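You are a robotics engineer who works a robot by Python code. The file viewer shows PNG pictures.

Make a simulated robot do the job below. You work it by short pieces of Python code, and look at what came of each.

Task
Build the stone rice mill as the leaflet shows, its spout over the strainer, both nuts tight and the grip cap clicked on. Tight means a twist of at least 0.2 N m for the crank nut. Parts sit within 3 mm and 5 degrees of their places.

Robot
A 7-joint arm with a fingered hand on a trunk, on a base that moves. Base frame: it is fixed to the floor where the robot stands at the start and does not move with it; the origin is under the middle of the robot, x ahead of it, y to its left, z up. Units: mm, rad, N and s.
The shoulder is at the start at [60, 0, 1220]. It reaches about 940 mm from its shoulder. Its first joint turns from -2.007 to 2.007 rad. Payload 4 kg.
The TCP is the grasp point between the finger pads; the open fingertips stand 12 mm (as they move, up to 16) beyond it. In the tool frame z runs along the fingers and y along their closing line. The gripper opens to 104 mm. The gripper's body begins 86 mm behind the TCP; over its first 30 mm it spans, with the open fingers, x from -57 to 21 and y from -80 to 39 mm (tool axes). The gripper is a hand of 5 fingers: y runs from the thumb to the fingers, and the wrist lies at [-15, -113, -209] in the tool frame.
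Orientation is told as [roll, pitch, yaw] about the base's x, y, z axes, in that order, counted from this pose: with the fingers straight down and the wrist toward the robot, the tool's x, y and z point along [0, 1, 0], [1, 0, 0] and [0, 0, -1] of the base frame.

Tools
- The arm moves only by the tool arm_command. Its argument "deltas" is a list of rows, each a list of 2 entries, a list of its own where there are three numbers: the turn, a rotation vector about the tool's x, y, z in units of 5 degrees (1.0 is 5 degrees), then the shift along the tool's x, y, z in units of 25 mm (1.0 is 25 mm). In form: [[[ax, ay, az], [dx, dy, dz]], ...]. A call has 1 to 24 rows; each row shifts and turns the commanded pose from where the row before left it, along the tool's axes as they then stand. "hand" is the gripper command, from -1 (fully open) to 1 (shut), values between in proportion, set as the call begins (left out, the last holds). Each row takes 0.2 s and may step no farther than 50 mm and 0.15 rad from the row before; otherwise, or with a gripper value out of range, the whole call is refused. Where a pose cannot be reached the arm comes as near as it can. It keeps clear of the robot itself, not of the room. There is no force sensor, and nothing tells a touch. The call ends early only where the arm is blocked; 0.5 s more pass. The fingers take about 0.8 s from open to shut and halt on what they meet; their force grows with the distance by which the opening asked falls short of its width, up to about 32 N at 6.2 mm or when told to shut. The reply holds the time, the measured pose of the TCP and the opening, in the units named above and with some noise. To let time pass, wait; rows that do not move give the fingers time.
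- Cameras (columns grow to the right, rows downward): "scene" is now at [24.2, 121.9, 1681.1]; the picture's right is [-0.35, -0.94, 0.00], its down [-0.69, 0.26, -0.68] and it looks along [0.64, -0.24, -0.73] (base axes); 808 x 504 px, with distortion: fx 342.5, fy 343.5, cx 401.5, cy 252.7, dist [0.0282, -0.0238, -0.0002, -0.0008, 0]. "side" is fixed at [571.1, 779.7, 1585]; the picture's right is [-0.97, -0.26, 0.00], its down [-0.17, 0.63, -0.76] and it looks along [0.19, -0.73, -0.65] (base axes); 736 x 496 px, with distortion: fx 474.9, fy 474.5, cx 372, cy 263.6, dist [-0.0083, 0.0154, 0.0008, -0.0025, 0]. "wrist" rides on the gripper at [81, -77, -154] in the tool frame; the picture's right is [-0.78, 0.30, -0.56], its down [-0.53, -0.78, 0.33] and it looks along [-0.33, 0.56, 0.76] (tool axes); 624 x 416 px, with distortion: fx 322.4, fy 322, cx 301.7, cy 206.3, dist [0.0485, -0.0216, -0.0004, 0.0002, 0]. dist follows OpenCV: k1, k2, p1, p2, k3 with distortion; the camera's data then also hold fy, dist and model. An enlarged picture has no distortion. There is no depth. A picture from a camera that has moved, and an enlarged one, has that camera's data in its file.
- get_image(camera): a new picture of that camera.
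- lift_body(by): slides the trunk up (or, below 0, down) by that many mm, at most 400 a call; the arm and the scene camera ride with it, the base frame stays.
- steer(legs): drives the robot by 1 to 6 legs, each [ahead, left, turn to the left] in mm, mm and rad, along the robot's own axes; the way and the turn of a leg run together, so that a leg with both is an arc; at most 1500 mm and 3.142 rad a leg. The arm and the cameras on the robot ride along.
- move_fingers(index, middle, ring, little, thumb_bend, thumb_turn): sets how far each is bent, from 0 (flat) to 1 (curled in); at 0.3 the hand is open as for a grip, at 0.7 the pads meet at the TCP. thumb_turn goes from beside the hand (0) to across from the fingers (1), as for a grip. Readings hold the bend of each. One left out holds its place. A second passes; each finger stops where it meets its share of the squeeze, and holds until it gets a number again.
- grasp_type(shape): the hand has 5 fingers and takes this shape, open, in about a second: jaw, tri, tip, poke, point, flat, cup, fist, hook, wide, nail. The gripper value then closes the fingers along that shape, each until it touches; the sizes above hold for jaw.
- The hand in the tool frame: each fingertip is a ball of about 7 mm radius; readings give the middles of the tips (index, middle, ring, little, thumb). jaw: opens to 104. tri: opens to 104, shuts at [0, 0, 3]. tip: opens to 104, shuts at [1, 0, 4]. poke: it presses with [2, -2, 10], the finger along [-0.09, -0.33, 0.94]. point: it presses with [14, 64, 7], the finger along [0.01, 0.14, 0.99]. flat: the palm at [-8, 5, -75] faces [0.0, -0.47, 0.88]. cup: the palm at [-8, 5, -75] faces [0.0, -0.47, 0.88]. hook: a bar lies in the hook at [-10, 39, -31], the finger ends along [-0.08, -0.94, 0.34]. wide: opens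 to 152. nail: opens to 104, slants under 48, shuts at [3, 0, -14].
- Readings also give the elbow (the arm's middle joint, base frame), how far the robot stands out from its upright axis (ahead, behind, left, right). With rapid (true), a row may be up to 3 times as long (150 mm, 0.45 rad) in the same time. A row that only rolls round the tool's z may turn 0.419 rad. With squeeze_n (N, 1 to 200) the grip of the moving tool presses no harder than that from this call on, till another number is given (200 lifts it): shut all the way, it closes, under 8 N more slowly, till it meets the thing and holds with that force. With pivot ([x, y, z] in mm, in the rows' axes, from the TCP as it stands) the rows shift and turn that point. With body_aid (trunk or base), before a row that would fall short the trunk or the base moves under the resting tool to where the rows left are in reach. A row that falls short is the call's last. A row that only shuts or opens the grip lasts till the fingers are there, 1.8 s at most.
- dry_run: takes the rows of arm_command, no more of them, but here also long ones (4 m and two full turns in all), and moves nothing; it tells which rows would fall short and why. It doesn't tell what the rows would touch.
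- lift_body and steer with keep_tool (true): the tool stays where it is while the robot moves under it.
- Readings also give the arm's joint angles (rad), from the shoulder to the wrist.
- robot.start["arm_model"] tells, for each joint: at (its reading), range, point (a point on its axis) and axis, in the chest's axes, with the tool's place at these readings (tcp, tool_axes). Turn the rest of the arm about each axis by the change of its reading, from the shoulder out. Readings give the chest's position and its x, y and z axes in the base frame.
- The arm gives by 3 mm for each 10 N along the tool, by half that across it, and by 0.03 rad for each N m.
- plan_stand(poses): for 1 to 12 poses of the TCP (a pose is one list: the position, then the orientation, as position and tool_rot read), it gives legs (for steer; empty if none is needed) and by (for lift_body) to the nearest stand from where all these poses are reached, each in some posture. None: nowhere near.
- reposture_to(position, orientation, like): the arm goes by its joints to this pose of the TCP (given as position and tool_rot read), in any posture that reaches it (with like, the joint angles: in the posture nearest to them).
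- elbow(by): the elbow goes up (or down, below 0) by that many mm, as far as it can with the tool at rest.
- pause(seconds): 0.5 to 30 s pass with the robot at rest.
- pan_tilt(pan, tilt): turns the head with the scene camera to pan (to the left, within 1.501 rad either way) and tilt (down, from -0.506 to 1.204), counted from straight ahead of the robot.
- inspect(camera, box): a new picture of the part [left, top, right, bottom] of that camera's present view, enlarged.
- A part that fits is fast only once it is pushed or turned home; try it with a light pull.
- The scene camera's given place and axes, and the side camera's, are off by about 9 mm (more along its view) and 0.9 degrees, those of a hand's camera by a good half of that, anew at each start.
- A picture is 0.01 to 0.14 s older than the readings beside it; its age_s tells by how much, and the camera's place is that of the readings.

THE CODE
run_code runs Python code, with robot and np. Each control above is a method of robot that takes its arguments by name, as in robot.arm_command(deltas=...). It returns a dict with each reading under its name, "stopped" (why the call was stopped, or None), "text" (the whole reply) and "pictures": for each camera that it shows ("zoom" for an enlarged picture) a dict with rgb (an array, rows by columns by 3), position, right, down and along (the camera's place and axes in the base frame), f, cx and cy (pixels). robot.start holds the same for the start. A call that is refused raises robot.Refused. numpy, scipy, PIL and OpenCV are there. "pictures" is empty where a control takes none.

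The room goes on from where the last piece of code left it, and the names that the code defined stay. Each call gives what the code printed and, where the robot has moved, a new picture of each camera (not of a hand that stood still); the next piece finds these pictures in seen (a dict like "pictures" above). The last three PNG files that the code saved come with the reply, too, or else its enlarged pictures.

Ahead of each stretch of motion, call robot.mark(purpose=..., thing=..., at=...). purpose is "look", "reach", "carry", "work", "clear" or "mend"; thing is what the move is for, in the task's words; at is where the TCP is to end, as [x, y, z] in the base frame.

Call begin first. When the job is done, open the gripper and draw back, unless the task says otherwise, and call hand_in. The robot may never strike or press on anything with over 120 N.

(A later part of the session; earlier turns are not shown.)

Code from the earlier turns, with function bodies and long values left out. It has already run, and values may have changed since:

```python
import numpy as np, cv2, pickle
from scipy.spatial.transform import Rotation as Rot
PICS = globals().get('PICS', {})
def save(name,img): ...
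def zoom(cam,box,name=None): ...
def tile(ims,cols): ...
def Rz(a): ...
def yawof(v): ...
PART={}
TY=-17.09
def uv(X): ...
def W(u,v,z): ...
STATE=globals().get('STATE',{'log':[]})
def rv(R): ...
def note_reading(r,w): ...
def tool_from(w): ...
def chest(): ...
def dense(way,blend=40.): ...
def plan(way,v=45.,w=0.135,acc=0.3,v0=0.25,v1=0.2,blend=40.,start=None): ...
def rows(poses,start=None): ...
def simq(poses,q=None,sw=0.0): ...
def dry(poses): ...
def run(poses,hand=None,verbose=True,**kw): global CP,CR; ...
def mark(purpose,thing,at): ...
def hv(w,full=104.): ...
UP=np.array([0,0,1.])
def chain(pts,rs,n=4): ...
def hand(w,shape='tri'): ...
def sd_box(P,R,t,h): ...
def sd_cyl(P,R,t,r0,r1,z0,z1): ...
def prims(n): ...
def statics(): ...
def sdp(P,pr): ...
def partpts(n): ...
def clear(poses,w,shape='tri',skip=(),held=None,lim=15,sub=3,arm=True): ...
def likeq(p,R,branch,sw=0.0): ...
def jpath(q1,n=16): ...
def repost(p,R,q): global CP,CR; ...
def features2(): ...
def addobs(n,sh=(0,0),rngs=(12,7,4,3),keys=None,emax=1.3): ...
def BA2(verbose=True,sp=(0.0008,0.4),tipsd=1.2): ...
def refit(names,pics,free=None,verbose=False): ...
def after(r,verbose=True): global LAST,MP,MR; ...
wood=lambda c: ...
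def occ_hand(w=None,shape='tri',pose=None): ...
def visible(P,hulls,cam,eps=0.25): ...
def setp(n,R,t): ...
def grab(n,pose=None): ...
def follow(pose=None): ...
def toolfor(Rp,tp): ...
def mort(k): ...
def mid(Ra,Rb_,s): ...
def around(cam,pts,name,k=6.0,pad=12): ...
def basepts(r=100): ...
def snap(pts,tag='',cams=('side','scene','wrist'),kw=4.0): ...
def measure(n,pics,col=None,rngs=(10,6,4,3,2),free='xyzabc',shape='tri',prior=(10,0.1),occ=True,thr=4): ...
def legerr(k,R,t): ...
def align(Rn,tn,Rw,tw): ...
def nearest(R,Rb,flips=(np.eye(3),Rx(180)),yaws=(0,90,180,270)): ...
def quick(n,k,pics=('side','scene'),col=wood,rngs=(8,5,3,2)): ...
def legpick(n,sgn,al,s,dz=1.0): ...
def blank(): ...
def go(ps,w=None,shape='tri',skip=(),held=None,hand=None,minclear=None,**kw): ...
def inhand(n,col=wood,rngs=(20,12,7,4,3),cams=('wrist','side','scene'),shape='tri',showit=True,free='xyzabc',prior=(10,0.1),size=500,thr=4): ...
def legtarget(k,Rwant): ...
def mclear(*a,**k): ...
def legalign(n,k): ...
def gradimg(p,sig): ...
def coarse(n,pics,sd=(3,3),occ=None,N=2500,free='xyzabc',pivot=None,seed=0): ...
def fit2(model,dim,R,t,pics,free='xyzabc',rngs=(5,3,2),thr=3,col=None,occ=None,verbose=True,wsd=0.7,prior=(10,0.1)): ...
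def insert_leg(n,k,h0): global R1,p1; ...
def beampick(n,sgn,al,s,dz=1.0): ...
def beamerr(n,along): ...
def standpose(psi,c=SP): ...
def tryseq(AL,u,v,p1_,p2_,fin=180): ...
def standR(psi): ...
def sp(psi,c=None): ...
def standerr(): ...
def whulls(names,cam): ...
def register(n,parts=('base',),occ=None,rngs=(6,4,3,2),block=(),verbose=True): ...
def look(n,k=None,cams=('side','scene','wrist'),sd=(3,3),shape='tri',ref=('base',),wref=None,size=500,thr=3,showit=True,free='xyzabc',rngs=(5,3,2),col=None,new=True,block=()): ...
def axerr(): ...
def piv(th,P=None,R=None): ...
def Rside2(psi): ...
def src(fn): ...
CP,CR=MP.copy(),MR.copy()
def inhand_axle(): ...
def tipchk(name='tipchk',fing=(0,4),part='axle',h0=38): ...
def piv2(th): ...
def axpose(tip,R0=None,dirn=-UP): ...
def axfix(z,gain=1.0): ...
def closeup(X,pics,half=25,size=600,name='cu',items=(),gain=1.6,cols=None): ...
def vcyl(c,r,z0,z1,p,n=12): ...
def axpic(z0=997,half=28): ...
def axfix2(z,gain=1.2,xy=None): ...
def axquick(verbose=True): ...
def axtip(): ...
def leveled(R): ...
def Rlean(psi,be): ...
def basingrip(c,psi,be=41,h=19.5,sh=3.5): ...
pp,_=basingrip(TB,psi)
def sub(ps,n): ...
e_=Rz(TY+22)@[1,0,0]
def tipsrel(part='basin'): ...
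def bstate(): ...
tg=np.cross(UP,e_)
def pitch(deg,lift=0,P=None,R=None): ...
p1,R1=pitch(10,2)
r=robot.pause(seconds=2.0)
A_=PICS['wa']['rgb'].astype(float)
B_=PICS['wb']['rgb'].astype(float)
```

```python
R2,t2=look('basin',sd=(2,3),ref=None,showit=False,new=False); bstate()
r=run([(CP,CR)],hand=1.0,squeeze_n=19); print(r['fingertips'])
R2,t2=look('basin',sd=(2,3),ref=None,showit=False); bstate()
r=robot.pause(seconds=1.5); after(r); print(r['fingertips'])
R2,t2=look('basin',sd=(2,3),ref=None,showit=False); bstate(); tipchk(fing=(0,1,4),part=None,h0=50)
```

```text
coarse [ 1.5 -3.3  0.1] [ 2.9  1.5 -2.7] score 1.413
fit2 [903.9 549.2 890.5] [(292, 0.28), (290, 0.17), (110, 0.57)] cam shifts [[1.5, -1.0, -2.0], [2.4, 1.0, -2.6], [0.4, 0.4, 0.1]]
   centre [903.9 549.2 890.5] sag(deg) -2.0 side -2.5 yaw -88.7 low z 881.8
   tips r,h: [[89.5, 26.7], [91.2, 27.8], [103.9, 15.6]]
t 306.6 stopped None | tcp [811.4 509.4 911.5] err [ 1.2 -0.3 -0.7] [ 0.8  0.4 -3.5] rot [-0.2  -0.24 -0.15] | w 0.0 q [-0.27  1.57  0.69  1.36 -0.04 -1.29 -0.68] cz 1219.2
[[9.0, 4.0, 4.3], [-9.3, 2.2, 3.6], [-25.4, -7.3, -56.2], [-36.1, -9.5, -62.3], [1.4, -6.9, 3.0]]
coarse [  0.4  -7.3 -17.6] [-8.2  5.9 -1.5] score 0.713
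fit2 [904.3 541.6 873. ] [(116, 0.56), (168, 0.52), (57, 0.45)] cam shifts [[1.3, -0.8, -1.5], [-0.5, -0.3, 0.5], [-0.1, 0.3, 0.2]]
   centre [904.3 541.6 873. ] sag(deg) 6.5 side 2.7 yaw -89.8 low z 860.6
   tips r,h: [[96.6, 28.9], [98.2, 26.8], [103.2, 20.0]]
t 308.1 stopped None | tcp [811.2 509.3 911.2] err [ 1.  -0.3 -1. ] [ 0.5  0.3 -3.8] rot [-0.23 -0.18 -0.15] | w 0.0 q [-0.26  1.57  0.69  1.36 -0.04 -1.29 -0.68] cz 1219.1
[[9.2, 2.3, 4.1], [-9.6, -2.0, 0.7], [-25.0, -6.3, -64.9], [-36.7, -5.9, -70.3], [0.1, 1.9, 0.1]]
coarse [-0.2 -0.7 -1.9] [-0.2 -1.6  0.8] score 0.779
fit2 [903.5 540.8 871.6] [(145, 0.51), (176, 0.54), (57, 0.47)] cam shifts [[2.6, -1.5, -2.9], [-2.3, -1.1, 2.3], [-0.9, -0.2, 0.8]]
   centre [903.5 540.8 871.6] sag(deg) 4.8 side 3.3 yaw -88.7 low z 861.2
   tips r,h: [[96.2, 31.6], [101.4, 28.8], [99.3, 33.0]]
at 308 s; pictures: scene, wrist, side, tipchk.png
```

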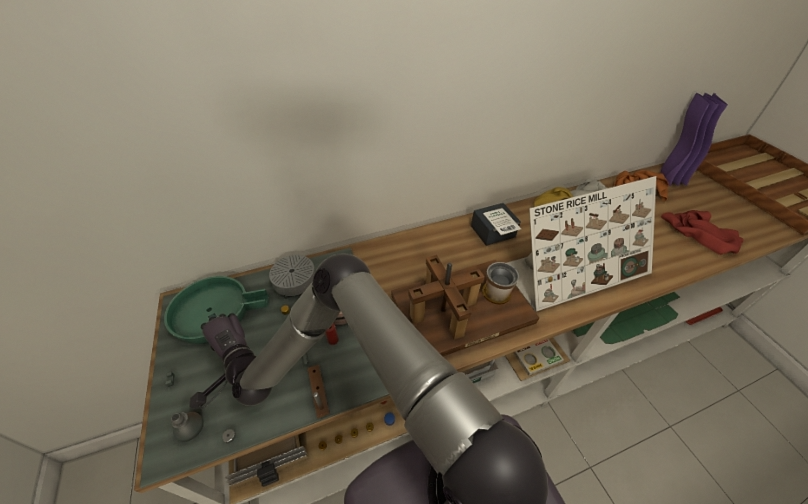

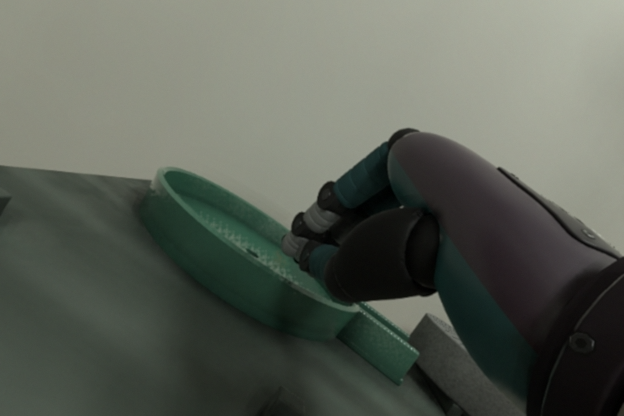

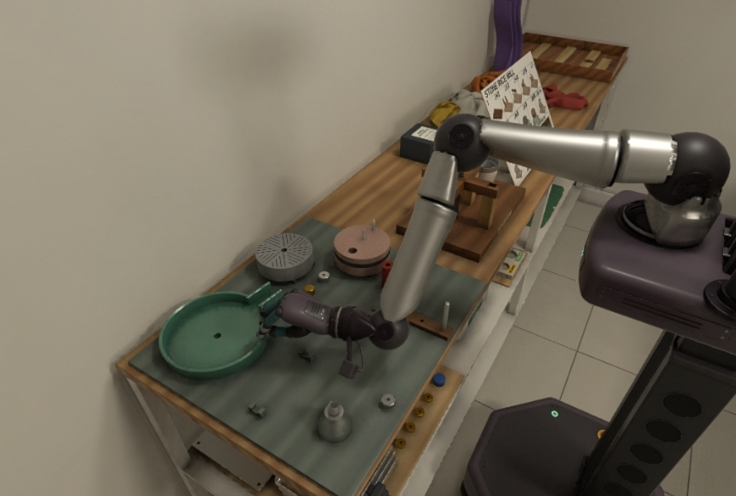

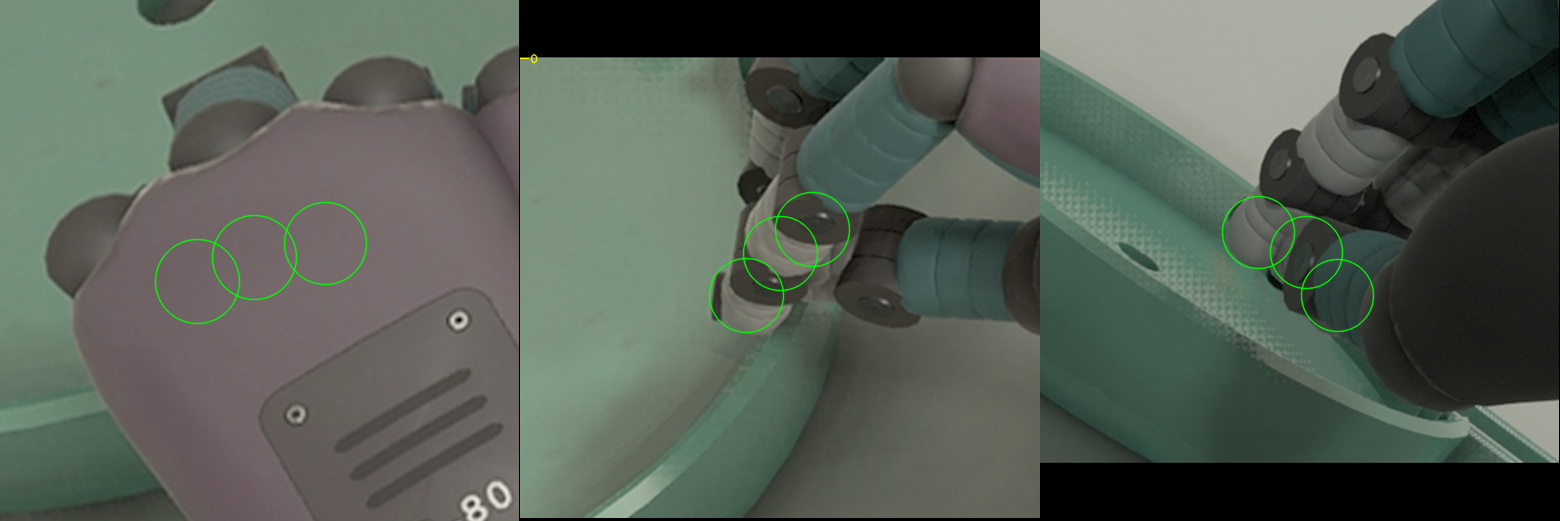

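```python
STATE['held']=None; setp('basin',Rz(TY-90),W(903,544,858))
R2,t2=look('basin',sd=(5,3),ref=None,free='xyc',showit=False); bstate()
tb=np.r_[t2[:2],858.4]; bp,bR=basingrip(tb,22,h=17.0)
mark('mend','basin',bp)
r=go(plan([(bp+UP*36-e_*3,bR)],v=15,w=0.09),hand=hv(34,102),squeeze_n=200); print(r['fingertips'])
R2,t2=look('basin',sd=None,ref=None,free='xyzabc',showit=True); bstate()
for n in ('lstone','cap','nutA','funnel'):
    t0=PART[n][3].copy(); look(n,cams=('side','scene'),sd=None,ref=None,free='xy',showit=False); print(n,uv(PART[n][3]-t0).round(1)); setp(n,PART[n][2],t0)
```

```text
coarse [10.7 -2.9  0. ] [ 0.   0.  -5.7] score 1.382
fit2 [913.6 540.9 858. ] [(249, 0.13), (255, 0.13), (179, 0.39)] cam shifts [[0.9, -0.9, -1.1], [1.5, 1.0, -1.3], [-2.2, -0.3, 0.2]]
   centre [913.6 540.9 858. ] sag(deg) 0.0 side 0.0 yaw -95.9 low z 858.0
   tips r,h: [[103.4, 52.4], [107.9, 51.1], [105.9, 54.6]]
t 309.5 stopped None | tcp [819.4 502.6 913.9] err [ 0.6  0.  -2.3] [-0.2  1.8 -3.5] rot [-0.23  0.03 -0.12] | w 34.9 q [-0.22  1.48  0.72  1.4   0.12 -1.1  -0.77] cz 1219.1
[[9.0, 23.9, 3.8], [-8.2, 25.4, 4.0], [-24.5, -7.2, -55.2], [-36.6, -8.3, -62.5], [-0.1, -25.0, 3.2]]
fit2 [914.2 540.8 857.1] [(273, 0.13), (255, 0.13), (161, 0.17)] cam shifts [[1.5, -1.1, -2.0], [2.5, 1.1, -2.6], [-0.2, 0.1, -0.5]]
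   centre [914.2 540.8 857.1] sag(deg) 0.1 side 0.1 yaw -96.0 low z 856.9
   tips r,h: [[81.8, 69.4], [81.3, 70.3], [119.0, 37.8]]
fit2 [938.1 298.4 909. ] [(132, 0.35), (102, 0.22)] cam shifts [[2.3, -2.4, -2.7], [1.1, 0.1, -0.9]]
lstone [-0.1  0.1  0. ]
fit2 [836.8 340.4 873.1] [(0, None), (6, 0.65)] cam shifts [[-0.0, 0.0, 0.0], [0.0, 0.0, -0.1]]
cap [-0.7  0.5  0. ]
fit2 [835.9 287.6 872.3] [(76, 0.53), (12, 0.39)] cam shifts [[3.8, -4.8, -5.3], [0.6, 0.2, -0.7]]
nutA [-0.1 -0.1  0. ]
fit2 [600.3 579.2 906.5] [(119, 0.26), (130, 0.14)] cam shifts [[0.3, -0.7, -1.0], [1.2, 1.2, -2.0]]
funnel [-0.4  0.2  0. ]
at 309 s; pictures: scene, wrist, side, c566039.png
```

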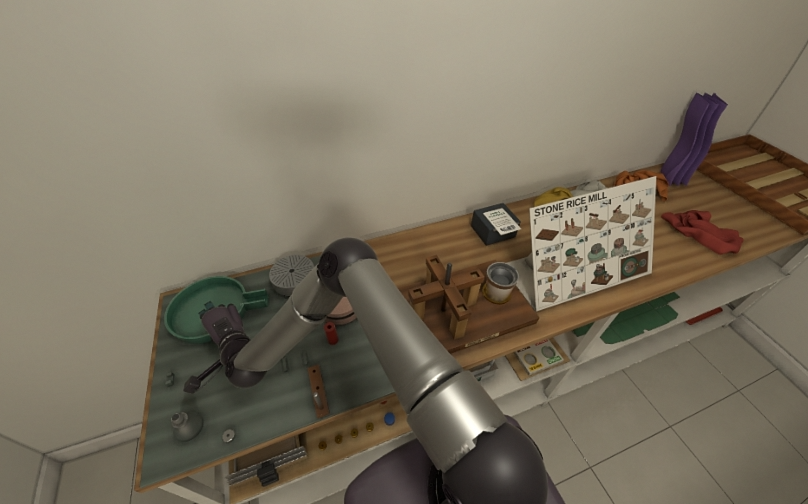

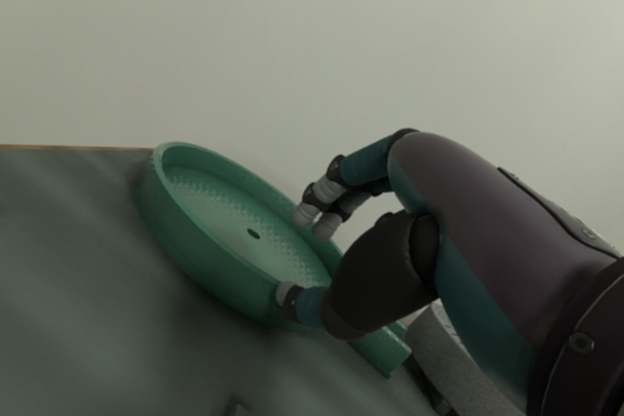

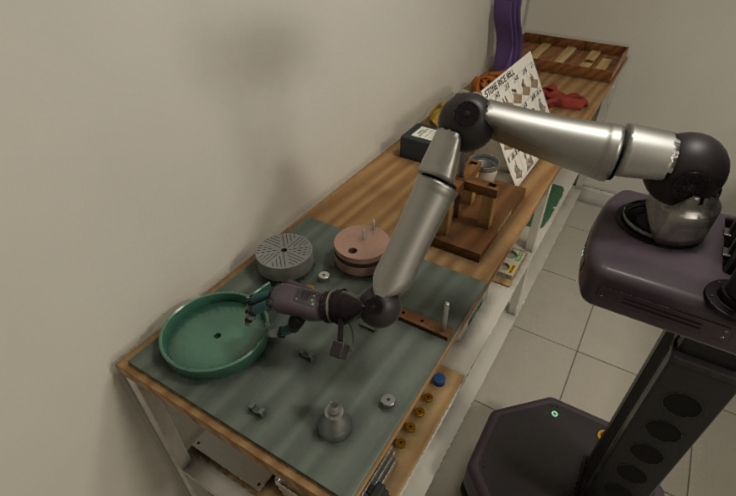

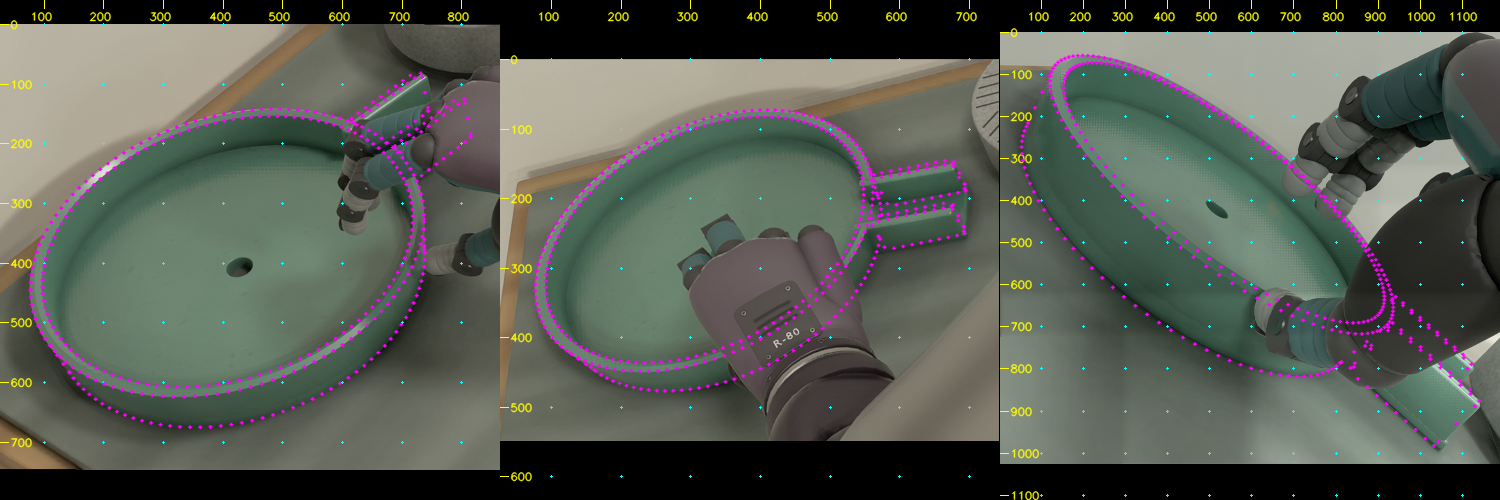

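```python
psi=20; e_=Rz(TY+psi)@[1,0,0]; tg=np.cross(UP,e_); bR=Rlean(psi-2,41); cb=PART['basin'][3]
bp=np.r_[cb[:2],875.6]-e_*99.9; er=W(0.8,0,-1.6)
clear([(bp,bR)],8,'tri',skip=('basin',),lim=25)
r=go(plan([(bp-er+UP*19-e_*3.0,bR,5),(bp-er+UP*6-e_*1.0,bR)],v=10),hand=hv(18,102)); print(r['fingertips']); tipsrel()
p1=CP+(bp-MP)-UP*0.4
r=run([((CP+p1)/2,CR),(p1,CR)],hand=hv(12,102)); print(r['fingertips']); tipsrel()
r=run([(CP,CR)],hand=1.0,squeeze_n=18); print(r['fingertips'])
R2,t2=look('basin',sd=None,ref=None,free='xyzabc',showit=False); bstate(); tipchk(fing=(0,1,4),part=None,h0=50)
```

```text
clear: mat/thumb -0.0@0, table/thumb 6.8@0, mat/middle 14.5@0, mat/index 15.3@0, funnel/camera 20.7@0, table/middle 21.3@0, table/index 22.1@0 of 1
t 311.0 stopped None | tcp [819.3 507.5 880.4] err [ 0.8  1.2 -2.8] [ 0.4  1.4 -2.4] rot [-0.07 -0.32 -0.1 ] | w 17.9 q [-0.26  1.57  0.72  1.31  0.11 -1.14 -0.76] cz 1220.2
[[9.0, 16.3, 4.2], [-9.0, 15.6, 3.9], [-24.5, -7.2, -55.2], [-36.4, -7.9, -61.3], [0.7, -16.9, 3.3]]
   tips r,h: [[85.7, 30.8], [87.0, 30.6], [111.0, 9.5]]
t 312.0 stopped None | tcp [819.5 506.3 876.6] err [ 0.1  0.8 -1.4] [-0.2  0.9 -2.1] rot [-0.08 -0.18 -0.06] | w 12.1 q [-0.26  1.58  0.71  1.3   0.11 -1.13 -0.76] cz 1221.6
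[[8.2, 12.1, 3.0], [-8.6, 11.7, 2.9], [-25.2, -7.4, -60.4], [-36.3, -8.3, -66.6], [1.7, -6.4, 1.1]]
   tips r,h: [[89.7, 25.0], [90.8, 24.9], [104.8, 14.3]]
t 312.8 stopped None | tcp [819.6 506.4 876.7] err [ 0.1  1.  -1.3] [-0.1  0.8 -2.3] rot [-0.15  0.02 -0.  ] | w 12.5 q [-0.26  1.58  0.72  1.3   0.11 -1.13 -0.76] cz 1221.6
[[8.9, 10.2, 3.2], [-8.8, 10.7, 3.1], [-25.1, -4.6, -65.3], [-37.5, -6.0, -70.4], [1.7, -6.4, 1.1]]
fit2 [914.3 540.9 857. ] [(268, 0.15), (256, 0.11), (123, 0.15)] cam shifts [[1.4, -0.9, -1.8], [2.4, 1.2, -2.5], [-2.1, -0.9, 0.2]]
   centre [914.3 540.9 857. ] sag(deg) 0.1 side 0.1 yaw -95.9 low z 856.8
   tips r,h: [[91.1, 23.8], [91.5, 24.2], [104.9, 14.5]]
at 313 s; pictures: scene, wrist, side, tipchk.png
```

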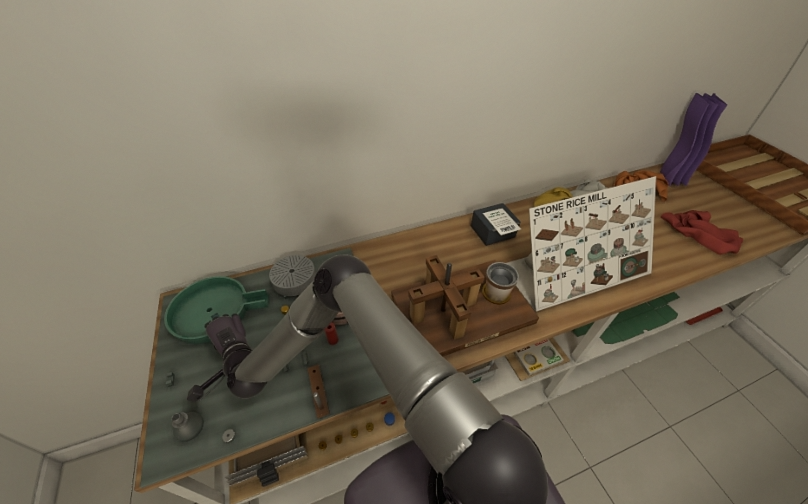

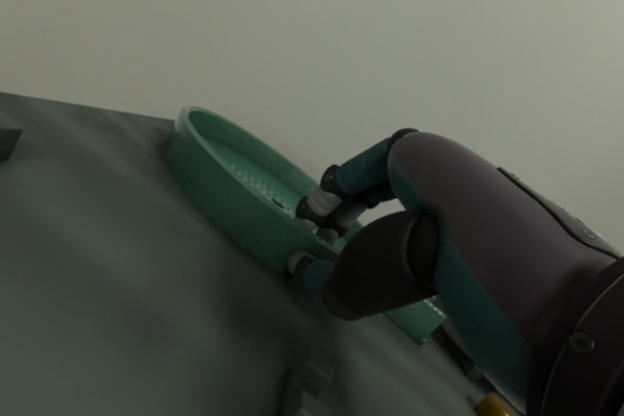

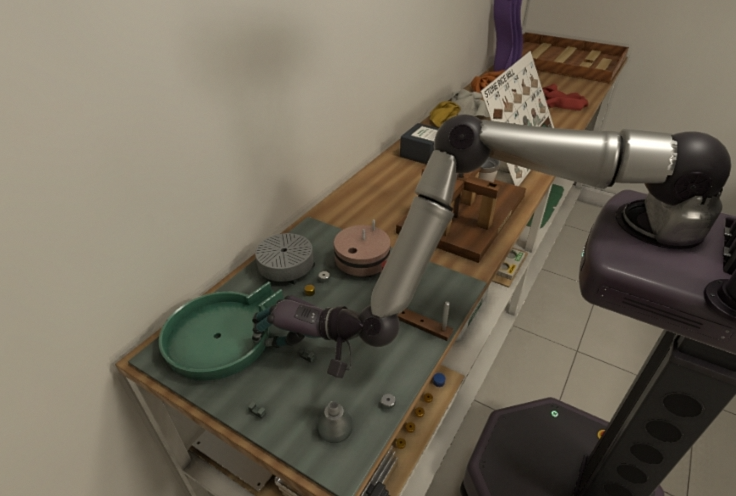

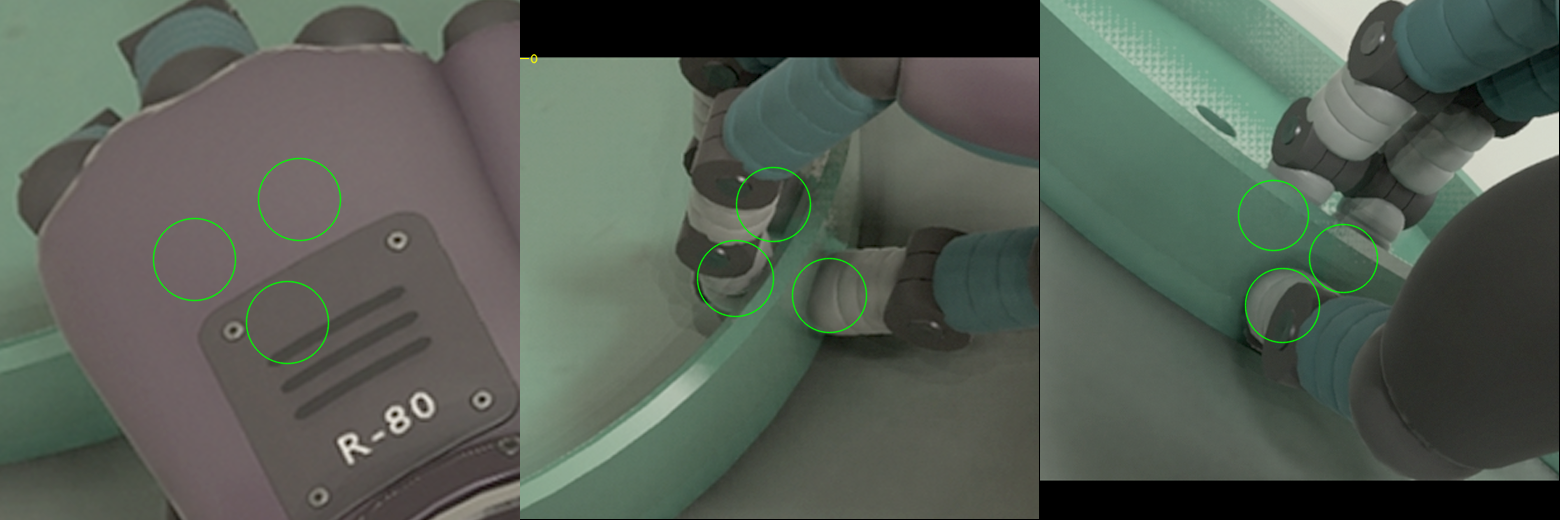

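```python
r=run([(CP+UP*1.5,CR),(CP+UP*1.5,CR)],hand=1.0,squeeze_n=21); print(r['fingertips'])
R2,t2=look('basin',sd=None,ref=None,free='xyzabc',showit=False); bstate(); tipchk(fing=(0,1,4),part=None,h0=50)
```

```text
t 313.3 stopped None | tcp [819.4 506.9 876.9] err [-0.1  1.5 -2.6] [-0.3  1.2 -3.6] rot [-0.18  0.07  0.06] | w 11.0 q [-0.26  1.58  0.72  1.3   0.11 -1.13 -0.76] cz 1221.6
[[8.2, 10.8, 3.5], [-9.8, 11.3, 2.7], [-24.8, -3.0, -65.0], [-37.5, -6.0, -70.4], [0.1, -6.2, 1.3]]
fit2 [914.3 540.9 857. ] [(264, 0.15), (258, 0.12), (123, 0.14)] cam shifts [[1.4, -0.9, -1.8], [2.4, 1.1, -2.5], [-2.1, -0.8, 0.1]]
   centre [914.3 540.9 857. ] sag(deg) 0.1 side 0.1 yaw -95.9 low z 856.8
   tips r,h: [[90.5, 24.2], [91.4, 25.1], [104.7, 14.7]]
at 313 s; pictures: scene, wrist, side, tipchk.png
```

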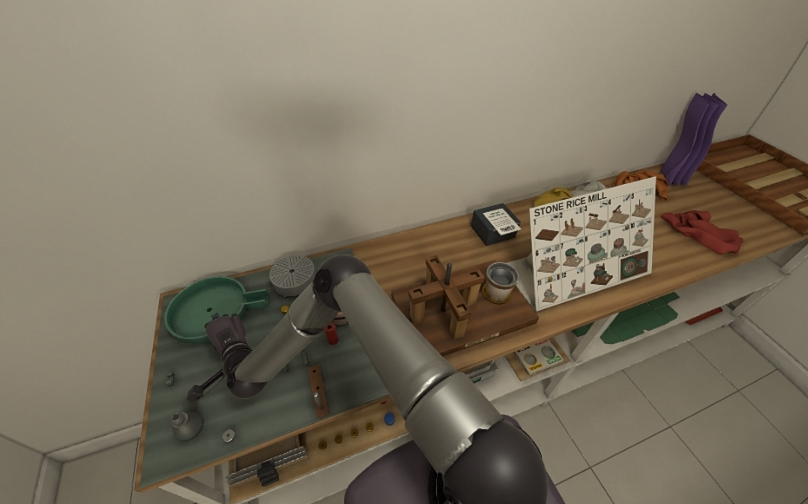

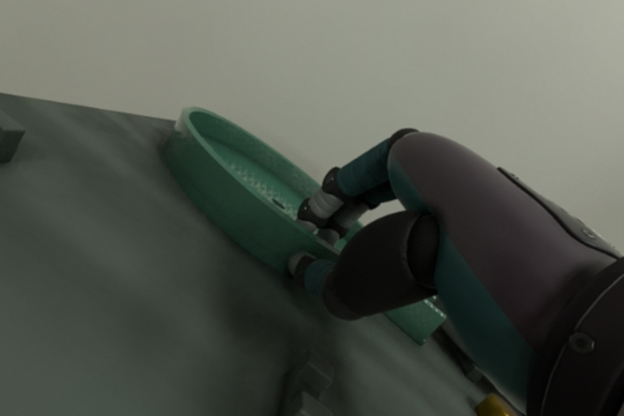

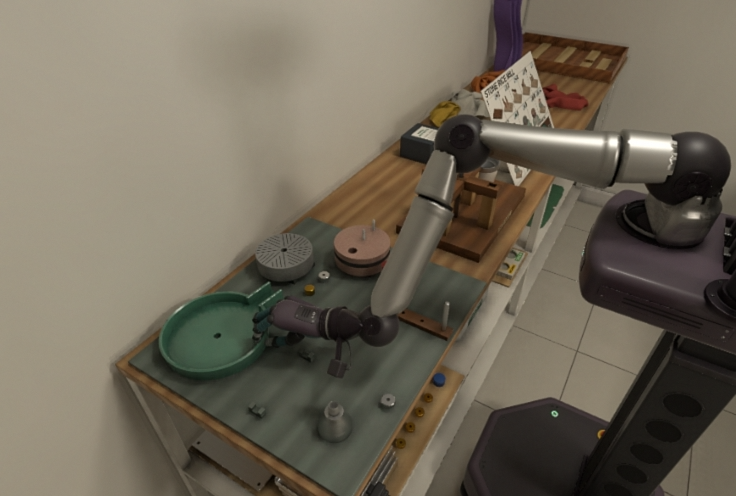

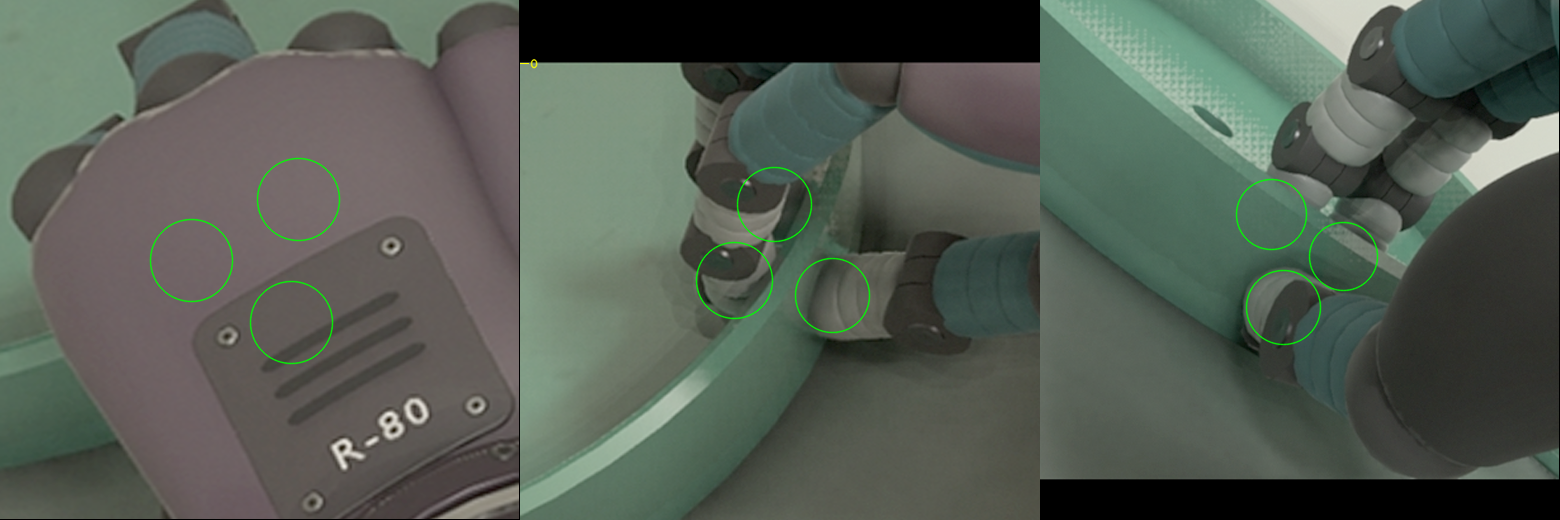

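```python
grab('basin'); mark('carry','basin',pp)
p1,R1=pitch(10,24); p0,R0__=pitch(1.5,8)
r=go(plan([(p0,R0__,8),(p1,R1)],v=8,w=0.04)); print(r['fingertips'])
follow(); m,d,R,t=PART['basin']; c_=MP+MR@[0,0,3.]; D=Rot.from_rotvec(tg*np.radians(8)).as_matrix(); setp('basin',D@R,c_+D@(t-c_))
R2,t2=look('basin',sd=(2,3),ref=None,showit=False); bstate(); zoom('wrist',[120,100,400,320],'wa')
r=robot.pause(seconds=1.5); after(r); print(r['fingertips']); zoom('wrist',[120,100,400,320],'wb')
R2,t2=look('basin',sd=(2,3),ref=None,showit=False); bstate(); tipchk(fing=(0,1,4),part=None,h0=50)
A_=PICS['wa']['rgb'].astype(float); B_=PICS['wb']['rgb'].astype(float)
save('dif',tile([A_.astype(np.uint8),np.clip(128+4*(B_-A_),0,255).astype(np.uint8)],2))
```

```text
t 315.5 stopped None | tcp [820.5 505.6 901. ] err [ 1.3  0.3 -2.1] [ 1.3  0.9 -2.4] rot [-0.12  0.31  0.05] | w 8.7 q [-0.27  1.59  0.68  1.31 -0.02 -1.28 -0.67] cz 1220.4
[[9.2, 13.4, 4.0], [-7.8, 11.7, 4.5], [-24.8, -3.0, -65.0], [-37.5, -6.0, -70.4], [-0.4, -9.5, 1.0]]
coarse [ -1.6  -0.  -16.1] [-2.8  7.3 -1.7] score 1.504
fit2 [914.9 539.9 868.2] [(283, 0.22), (273, 0.18), (147, 0.28)] cam shifts [[1.6, -1.0, -2.0], [2.2, 1.1, -2.3], [-5.4, -1.1, 0.6]]
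   centre [914.9 539.9 868.2] sag(deg) 6.0 side -0.2 yaw -97.2 low z 857.5
   tips r,h: [[92.8, 31.1], [93.8, 29.3], [107.7, 13.6]]
t 317.0 stopped None | tcp [820.2 505.5 900.7] err [ 1.   0.2 -2.4] [ 1.   0.9 -2.6] rot [ 0.03 -0.24  0.12] | w 9.4 q [-0.28  1.6   0.68  1.31 -0.02 -1.29 -0.67] cz 1220.4
[[7.0, 14.0, 4.1], [-11.4, 12.1, 3.3], [-24.8, -3.0, -65.0], [-37.5, -6.0, -70.4], [-1.3, -9.3, 0.8]]
coarse [ 0.2 -1.  -0.4] [ 2.7  0.7 -1.3] score 1.469
fit2 [915.1 538.5 867.6] [(269, 0.53), (277, 0.42), (181, 0.35)] cam shifts [[4.5, -2.8, -5.4], [4.2, 2.0, -4.6], [-5.2, -0.9, 0.6]]
   centre [915.1 538.5 867.6] sag(deg) 5.8 side -3.3 yaw -98.0 low z 855.7
   tips r,h: [[92.7, 31.9], [94.8, 31.6], [107.8, 14.5]]
at 317 s; pictures: scene, wrist, side, tipchk.png, dif.png
```

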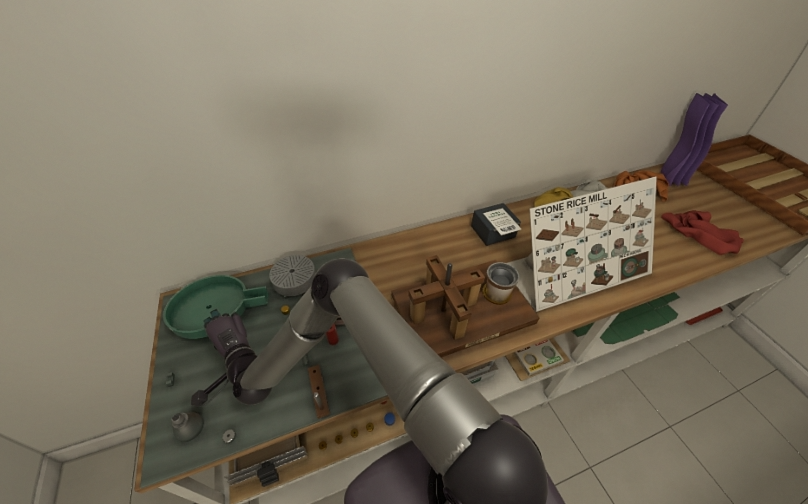

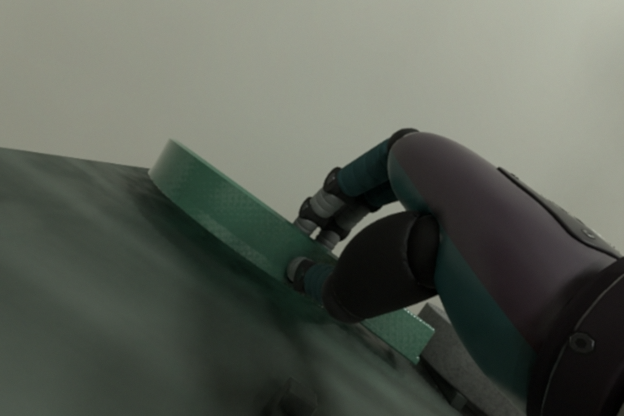

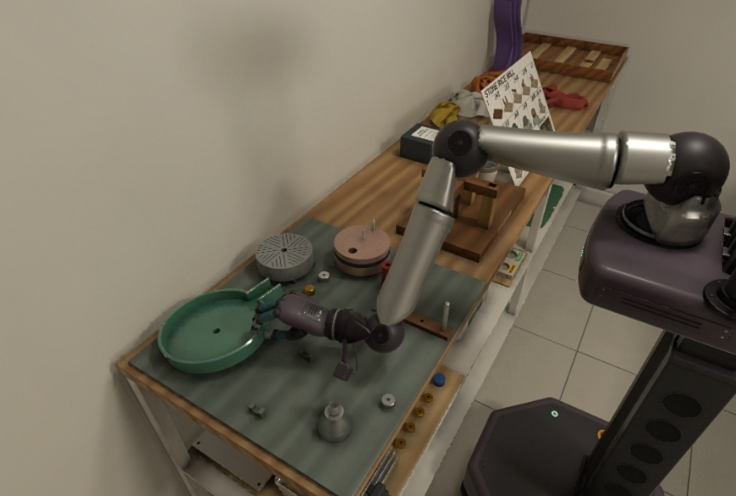

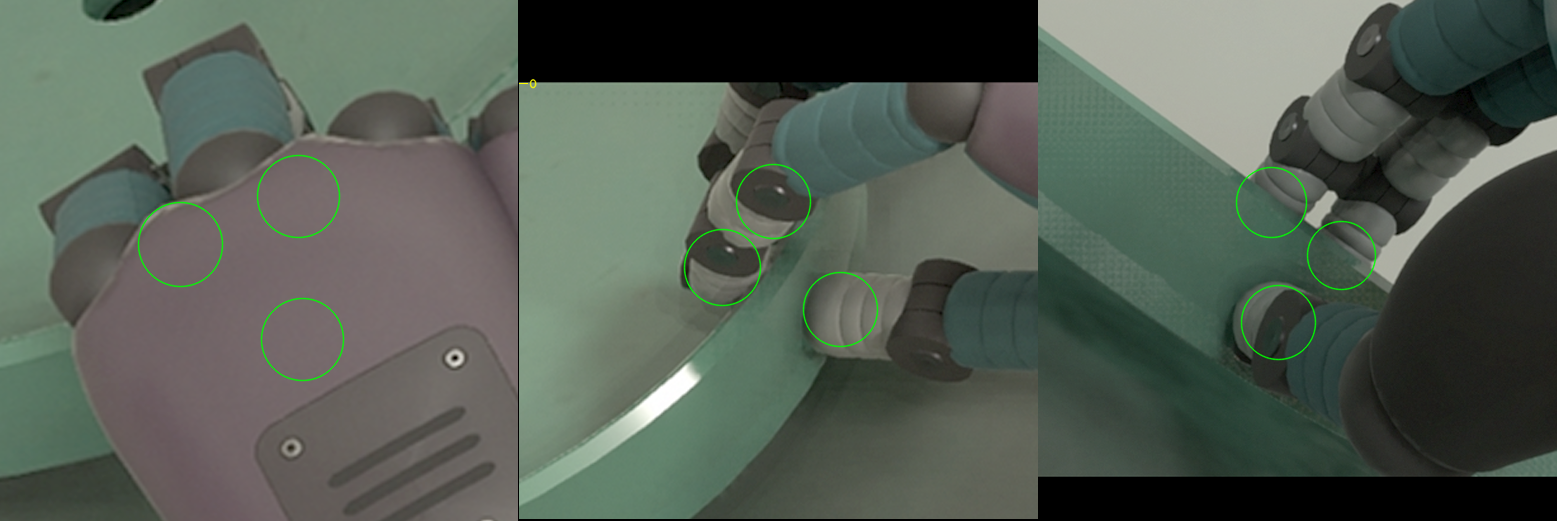

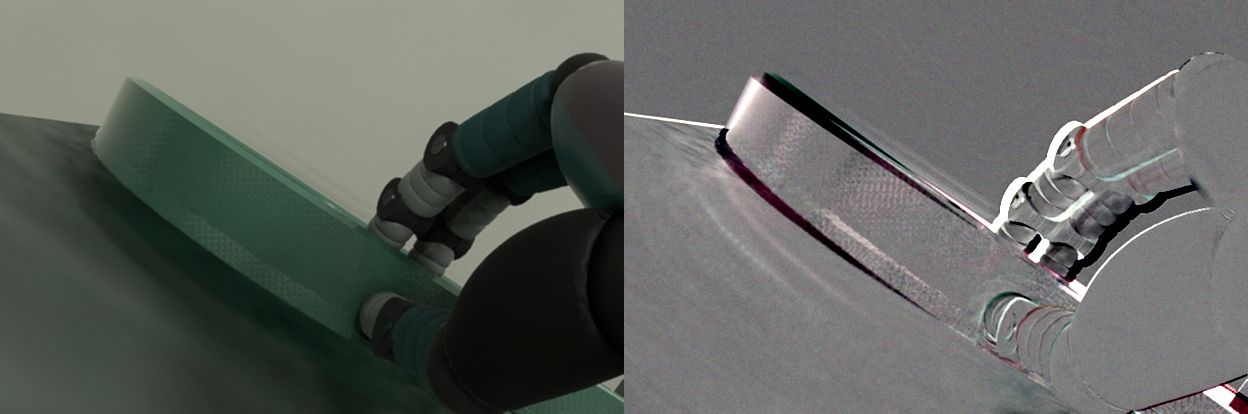

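```python
mark('mend','basin',bp)
p1,R1=pitch(-10,-21.5)
r=go(plan([(p1,R1)],v=9,w=0.06)); print(r['fingertips'])
STATE['held']=None
p2,R2_=pitch(-9,0); r=run([(CP,CR),((CP+p2)/2,mid(CR,R2_,.5)),(p2,R2_)],hand=hv(16,102),squeeze_n=200); print(r['fingertips'])
setp('basin',Rz(TY-97),np.r_[PART['basin'][3][:2],857.1])
R2,t2=look('basin',sd=(3,2),ref=None,free='xyc',showit=False); R2,t2=look('basin',sd=None,ref=None,showit=False,new=False); bstate(); tipchk(fing=(0,1,4),part=None,h0=50)
```

```text
t 318.3 stopped None | tcp [820.5 505.7 881.5] err [ 1.1  0.2 -0.5] [ 2.   0.9 -2.4] rot [-0.1  -1.02  0.25] | w 10.3 q [-0.26  1.57  0.7   1.31  0.1  -1.14 -0.74] cz 1220.5
[[7.3, 9.0, 3.5], [-11.6, 8.6, 1.3], [-24.8, -3.0, -65.0], [-37.5, -6.0, -70.4], [-0.7, -10.5, 1.2]]
t 320.0 stopped None | tcp [818.7 505.4 880.4] err [-1.1 -0.1 -1.9] [ 0.3  0.1 -2.5] rot [-0.16 -0.04  0.16] | w 16.2 q [-0.24  1.5   0.75  1.32  0.29 -0.98 -0.89] cz 1216.3
[[7.2, 12.6, 3.7], [-11.4, 11.9, 1.5], [-24.7, -4.6, -65.6], [-37.5, -6.0, -70.4], [-1.4, -13.4, 1.7]]
coarse [-0.2 -1.9  0. ] [ 0.  0. -1.] score 1.615
fit2 [915.2 536.4 857.1] [(277, 0.21), (267, 0.15), (127, 0.28)] cam shifts [[1.4, -1.0, -1.9], [2.1, 1.1, -2.2], [-1.6, -0.9, 1.1]]
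fit2 [915.4 536.3 856.7] [(278, 0.2), (266, 0.12), (127, 0.24)] cam shifts [[1.7, -1.0, -2.2], [2.6, 1.2, -2.8], [-0.9, -0.8, 0.5]]
   centre [915.4 536.3 856.7] sag(deg) 0.0 side 0.1 yaw -98.0 low z 856.6
   tips r,h: [[89.3, 27.1], [91.3, 28.7], [112.0, 15.0]]
at 320 s; pictures: scene, wrist, side, tipchk.png
```

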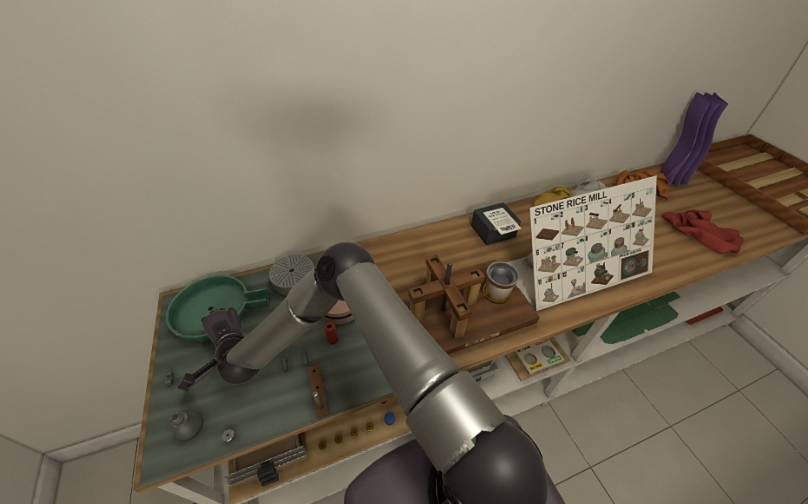

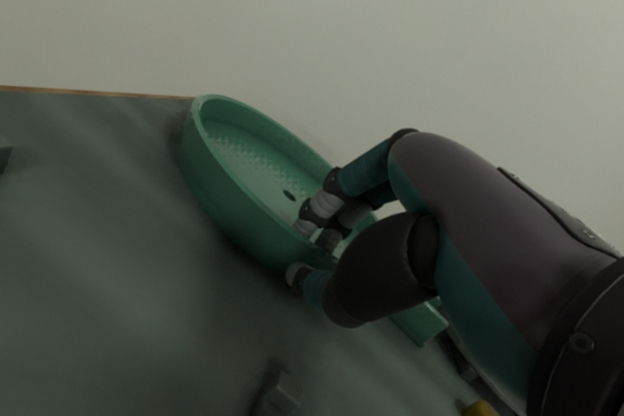

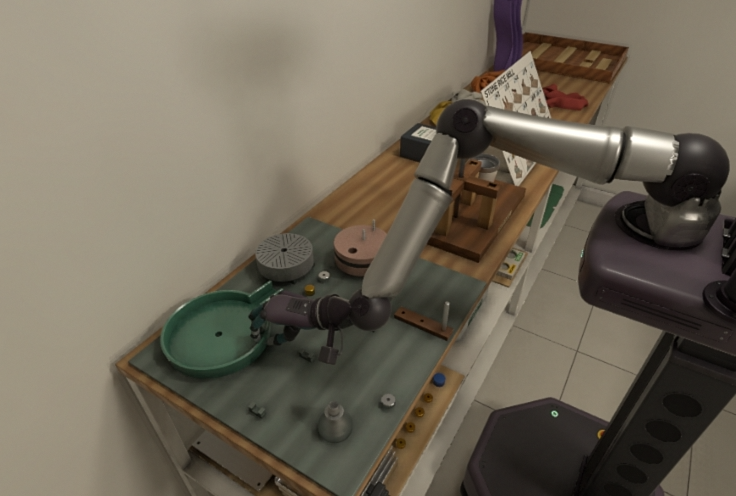

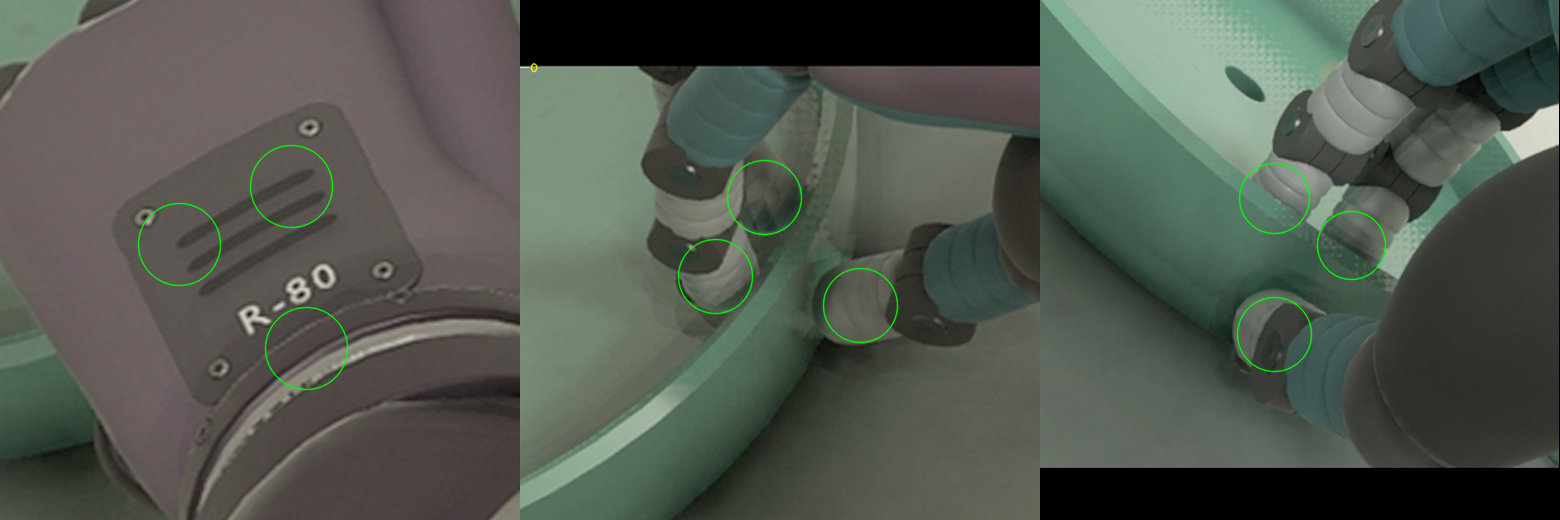

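```python
cb=PART['basin'][3]; e_=np.r_[(cb-MP)[:2],0]; e_/=np.linalg.norm(e_); tg=np.cross(UP,e_)
bp=np.r_[cb[:2],874.0]-e_*100.0; p1=CP+(bp-MP)-UP*0.5
r=run([((CP+p1)/2,CR),(p1,CR)],hand=hv(9,102)); print(r['fingertips']); tipsrel()
r=run([(CP,CR)],hand=1.0,squeeze_n=30); print(r['fingertips'])
R2,t2=look('basin',sd=None,ref=None,showit=False); bstate(); tipchk(fing=(0,1,4),part=None,h0=50)
```

```text
t 321.0 stopped None | tcp [819.2 506.1 876.1] err [-2.1  0.   0.7] [-1.6  1.8  0.2] rot [-0.16  0.01  0.38] | w 11.2 q [-0.24  1.52  0.75  1.31  0.29 -0.97 -0.89] cz 1217.6
[[6.3, 9.4, 3.7], [-10.5, 9.1, 1.3], [-24.8, -7.1, -62.1], [-36.4, -7.7, -67.2], [-0.1, -6.4, 0.4]]
   tips r,h: [[91.3, 21.1], [92.9, 23.1], [106.1, 15.6]]
t 321.9 stopped None | tcp [821.2 505.2 877.3] err [-0.1 -0.9  1.9] [-0.6  0.1  1.8] rot [-0.19  0.01 -0.14] | w 7.0 q [-0.24  1.51  0.75  1.31  0.29 -0.98 -0.89] cz 1217.6
[[14.9, 9.0, 3.5], [-10.3, 7.9, 2.7], [-25.3, -4.5, -66.0], [-37.4, -5.7, -70.2], [1.2, -6.6, -0.1]]
fit2 [915.4 536.2 857. ] [(271, 0.2), (268, 0.14), (104, 0.2)] cam shifts [[1.4, -1.1, -1.8], [2.4, 1.0, -2.6], [0.3, 0.7, -0.8]]
   centre [915.4 536.2 857. ] sag(deg) 0.0 side 0.0 yaw -98.0 low z 856.9
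   tips r,h: [[90.8, 21.9], [91.7, 22.2], [104.8, 16.8]]
at 322 s; pictures: scene, wrist, side, tipchk.png
```

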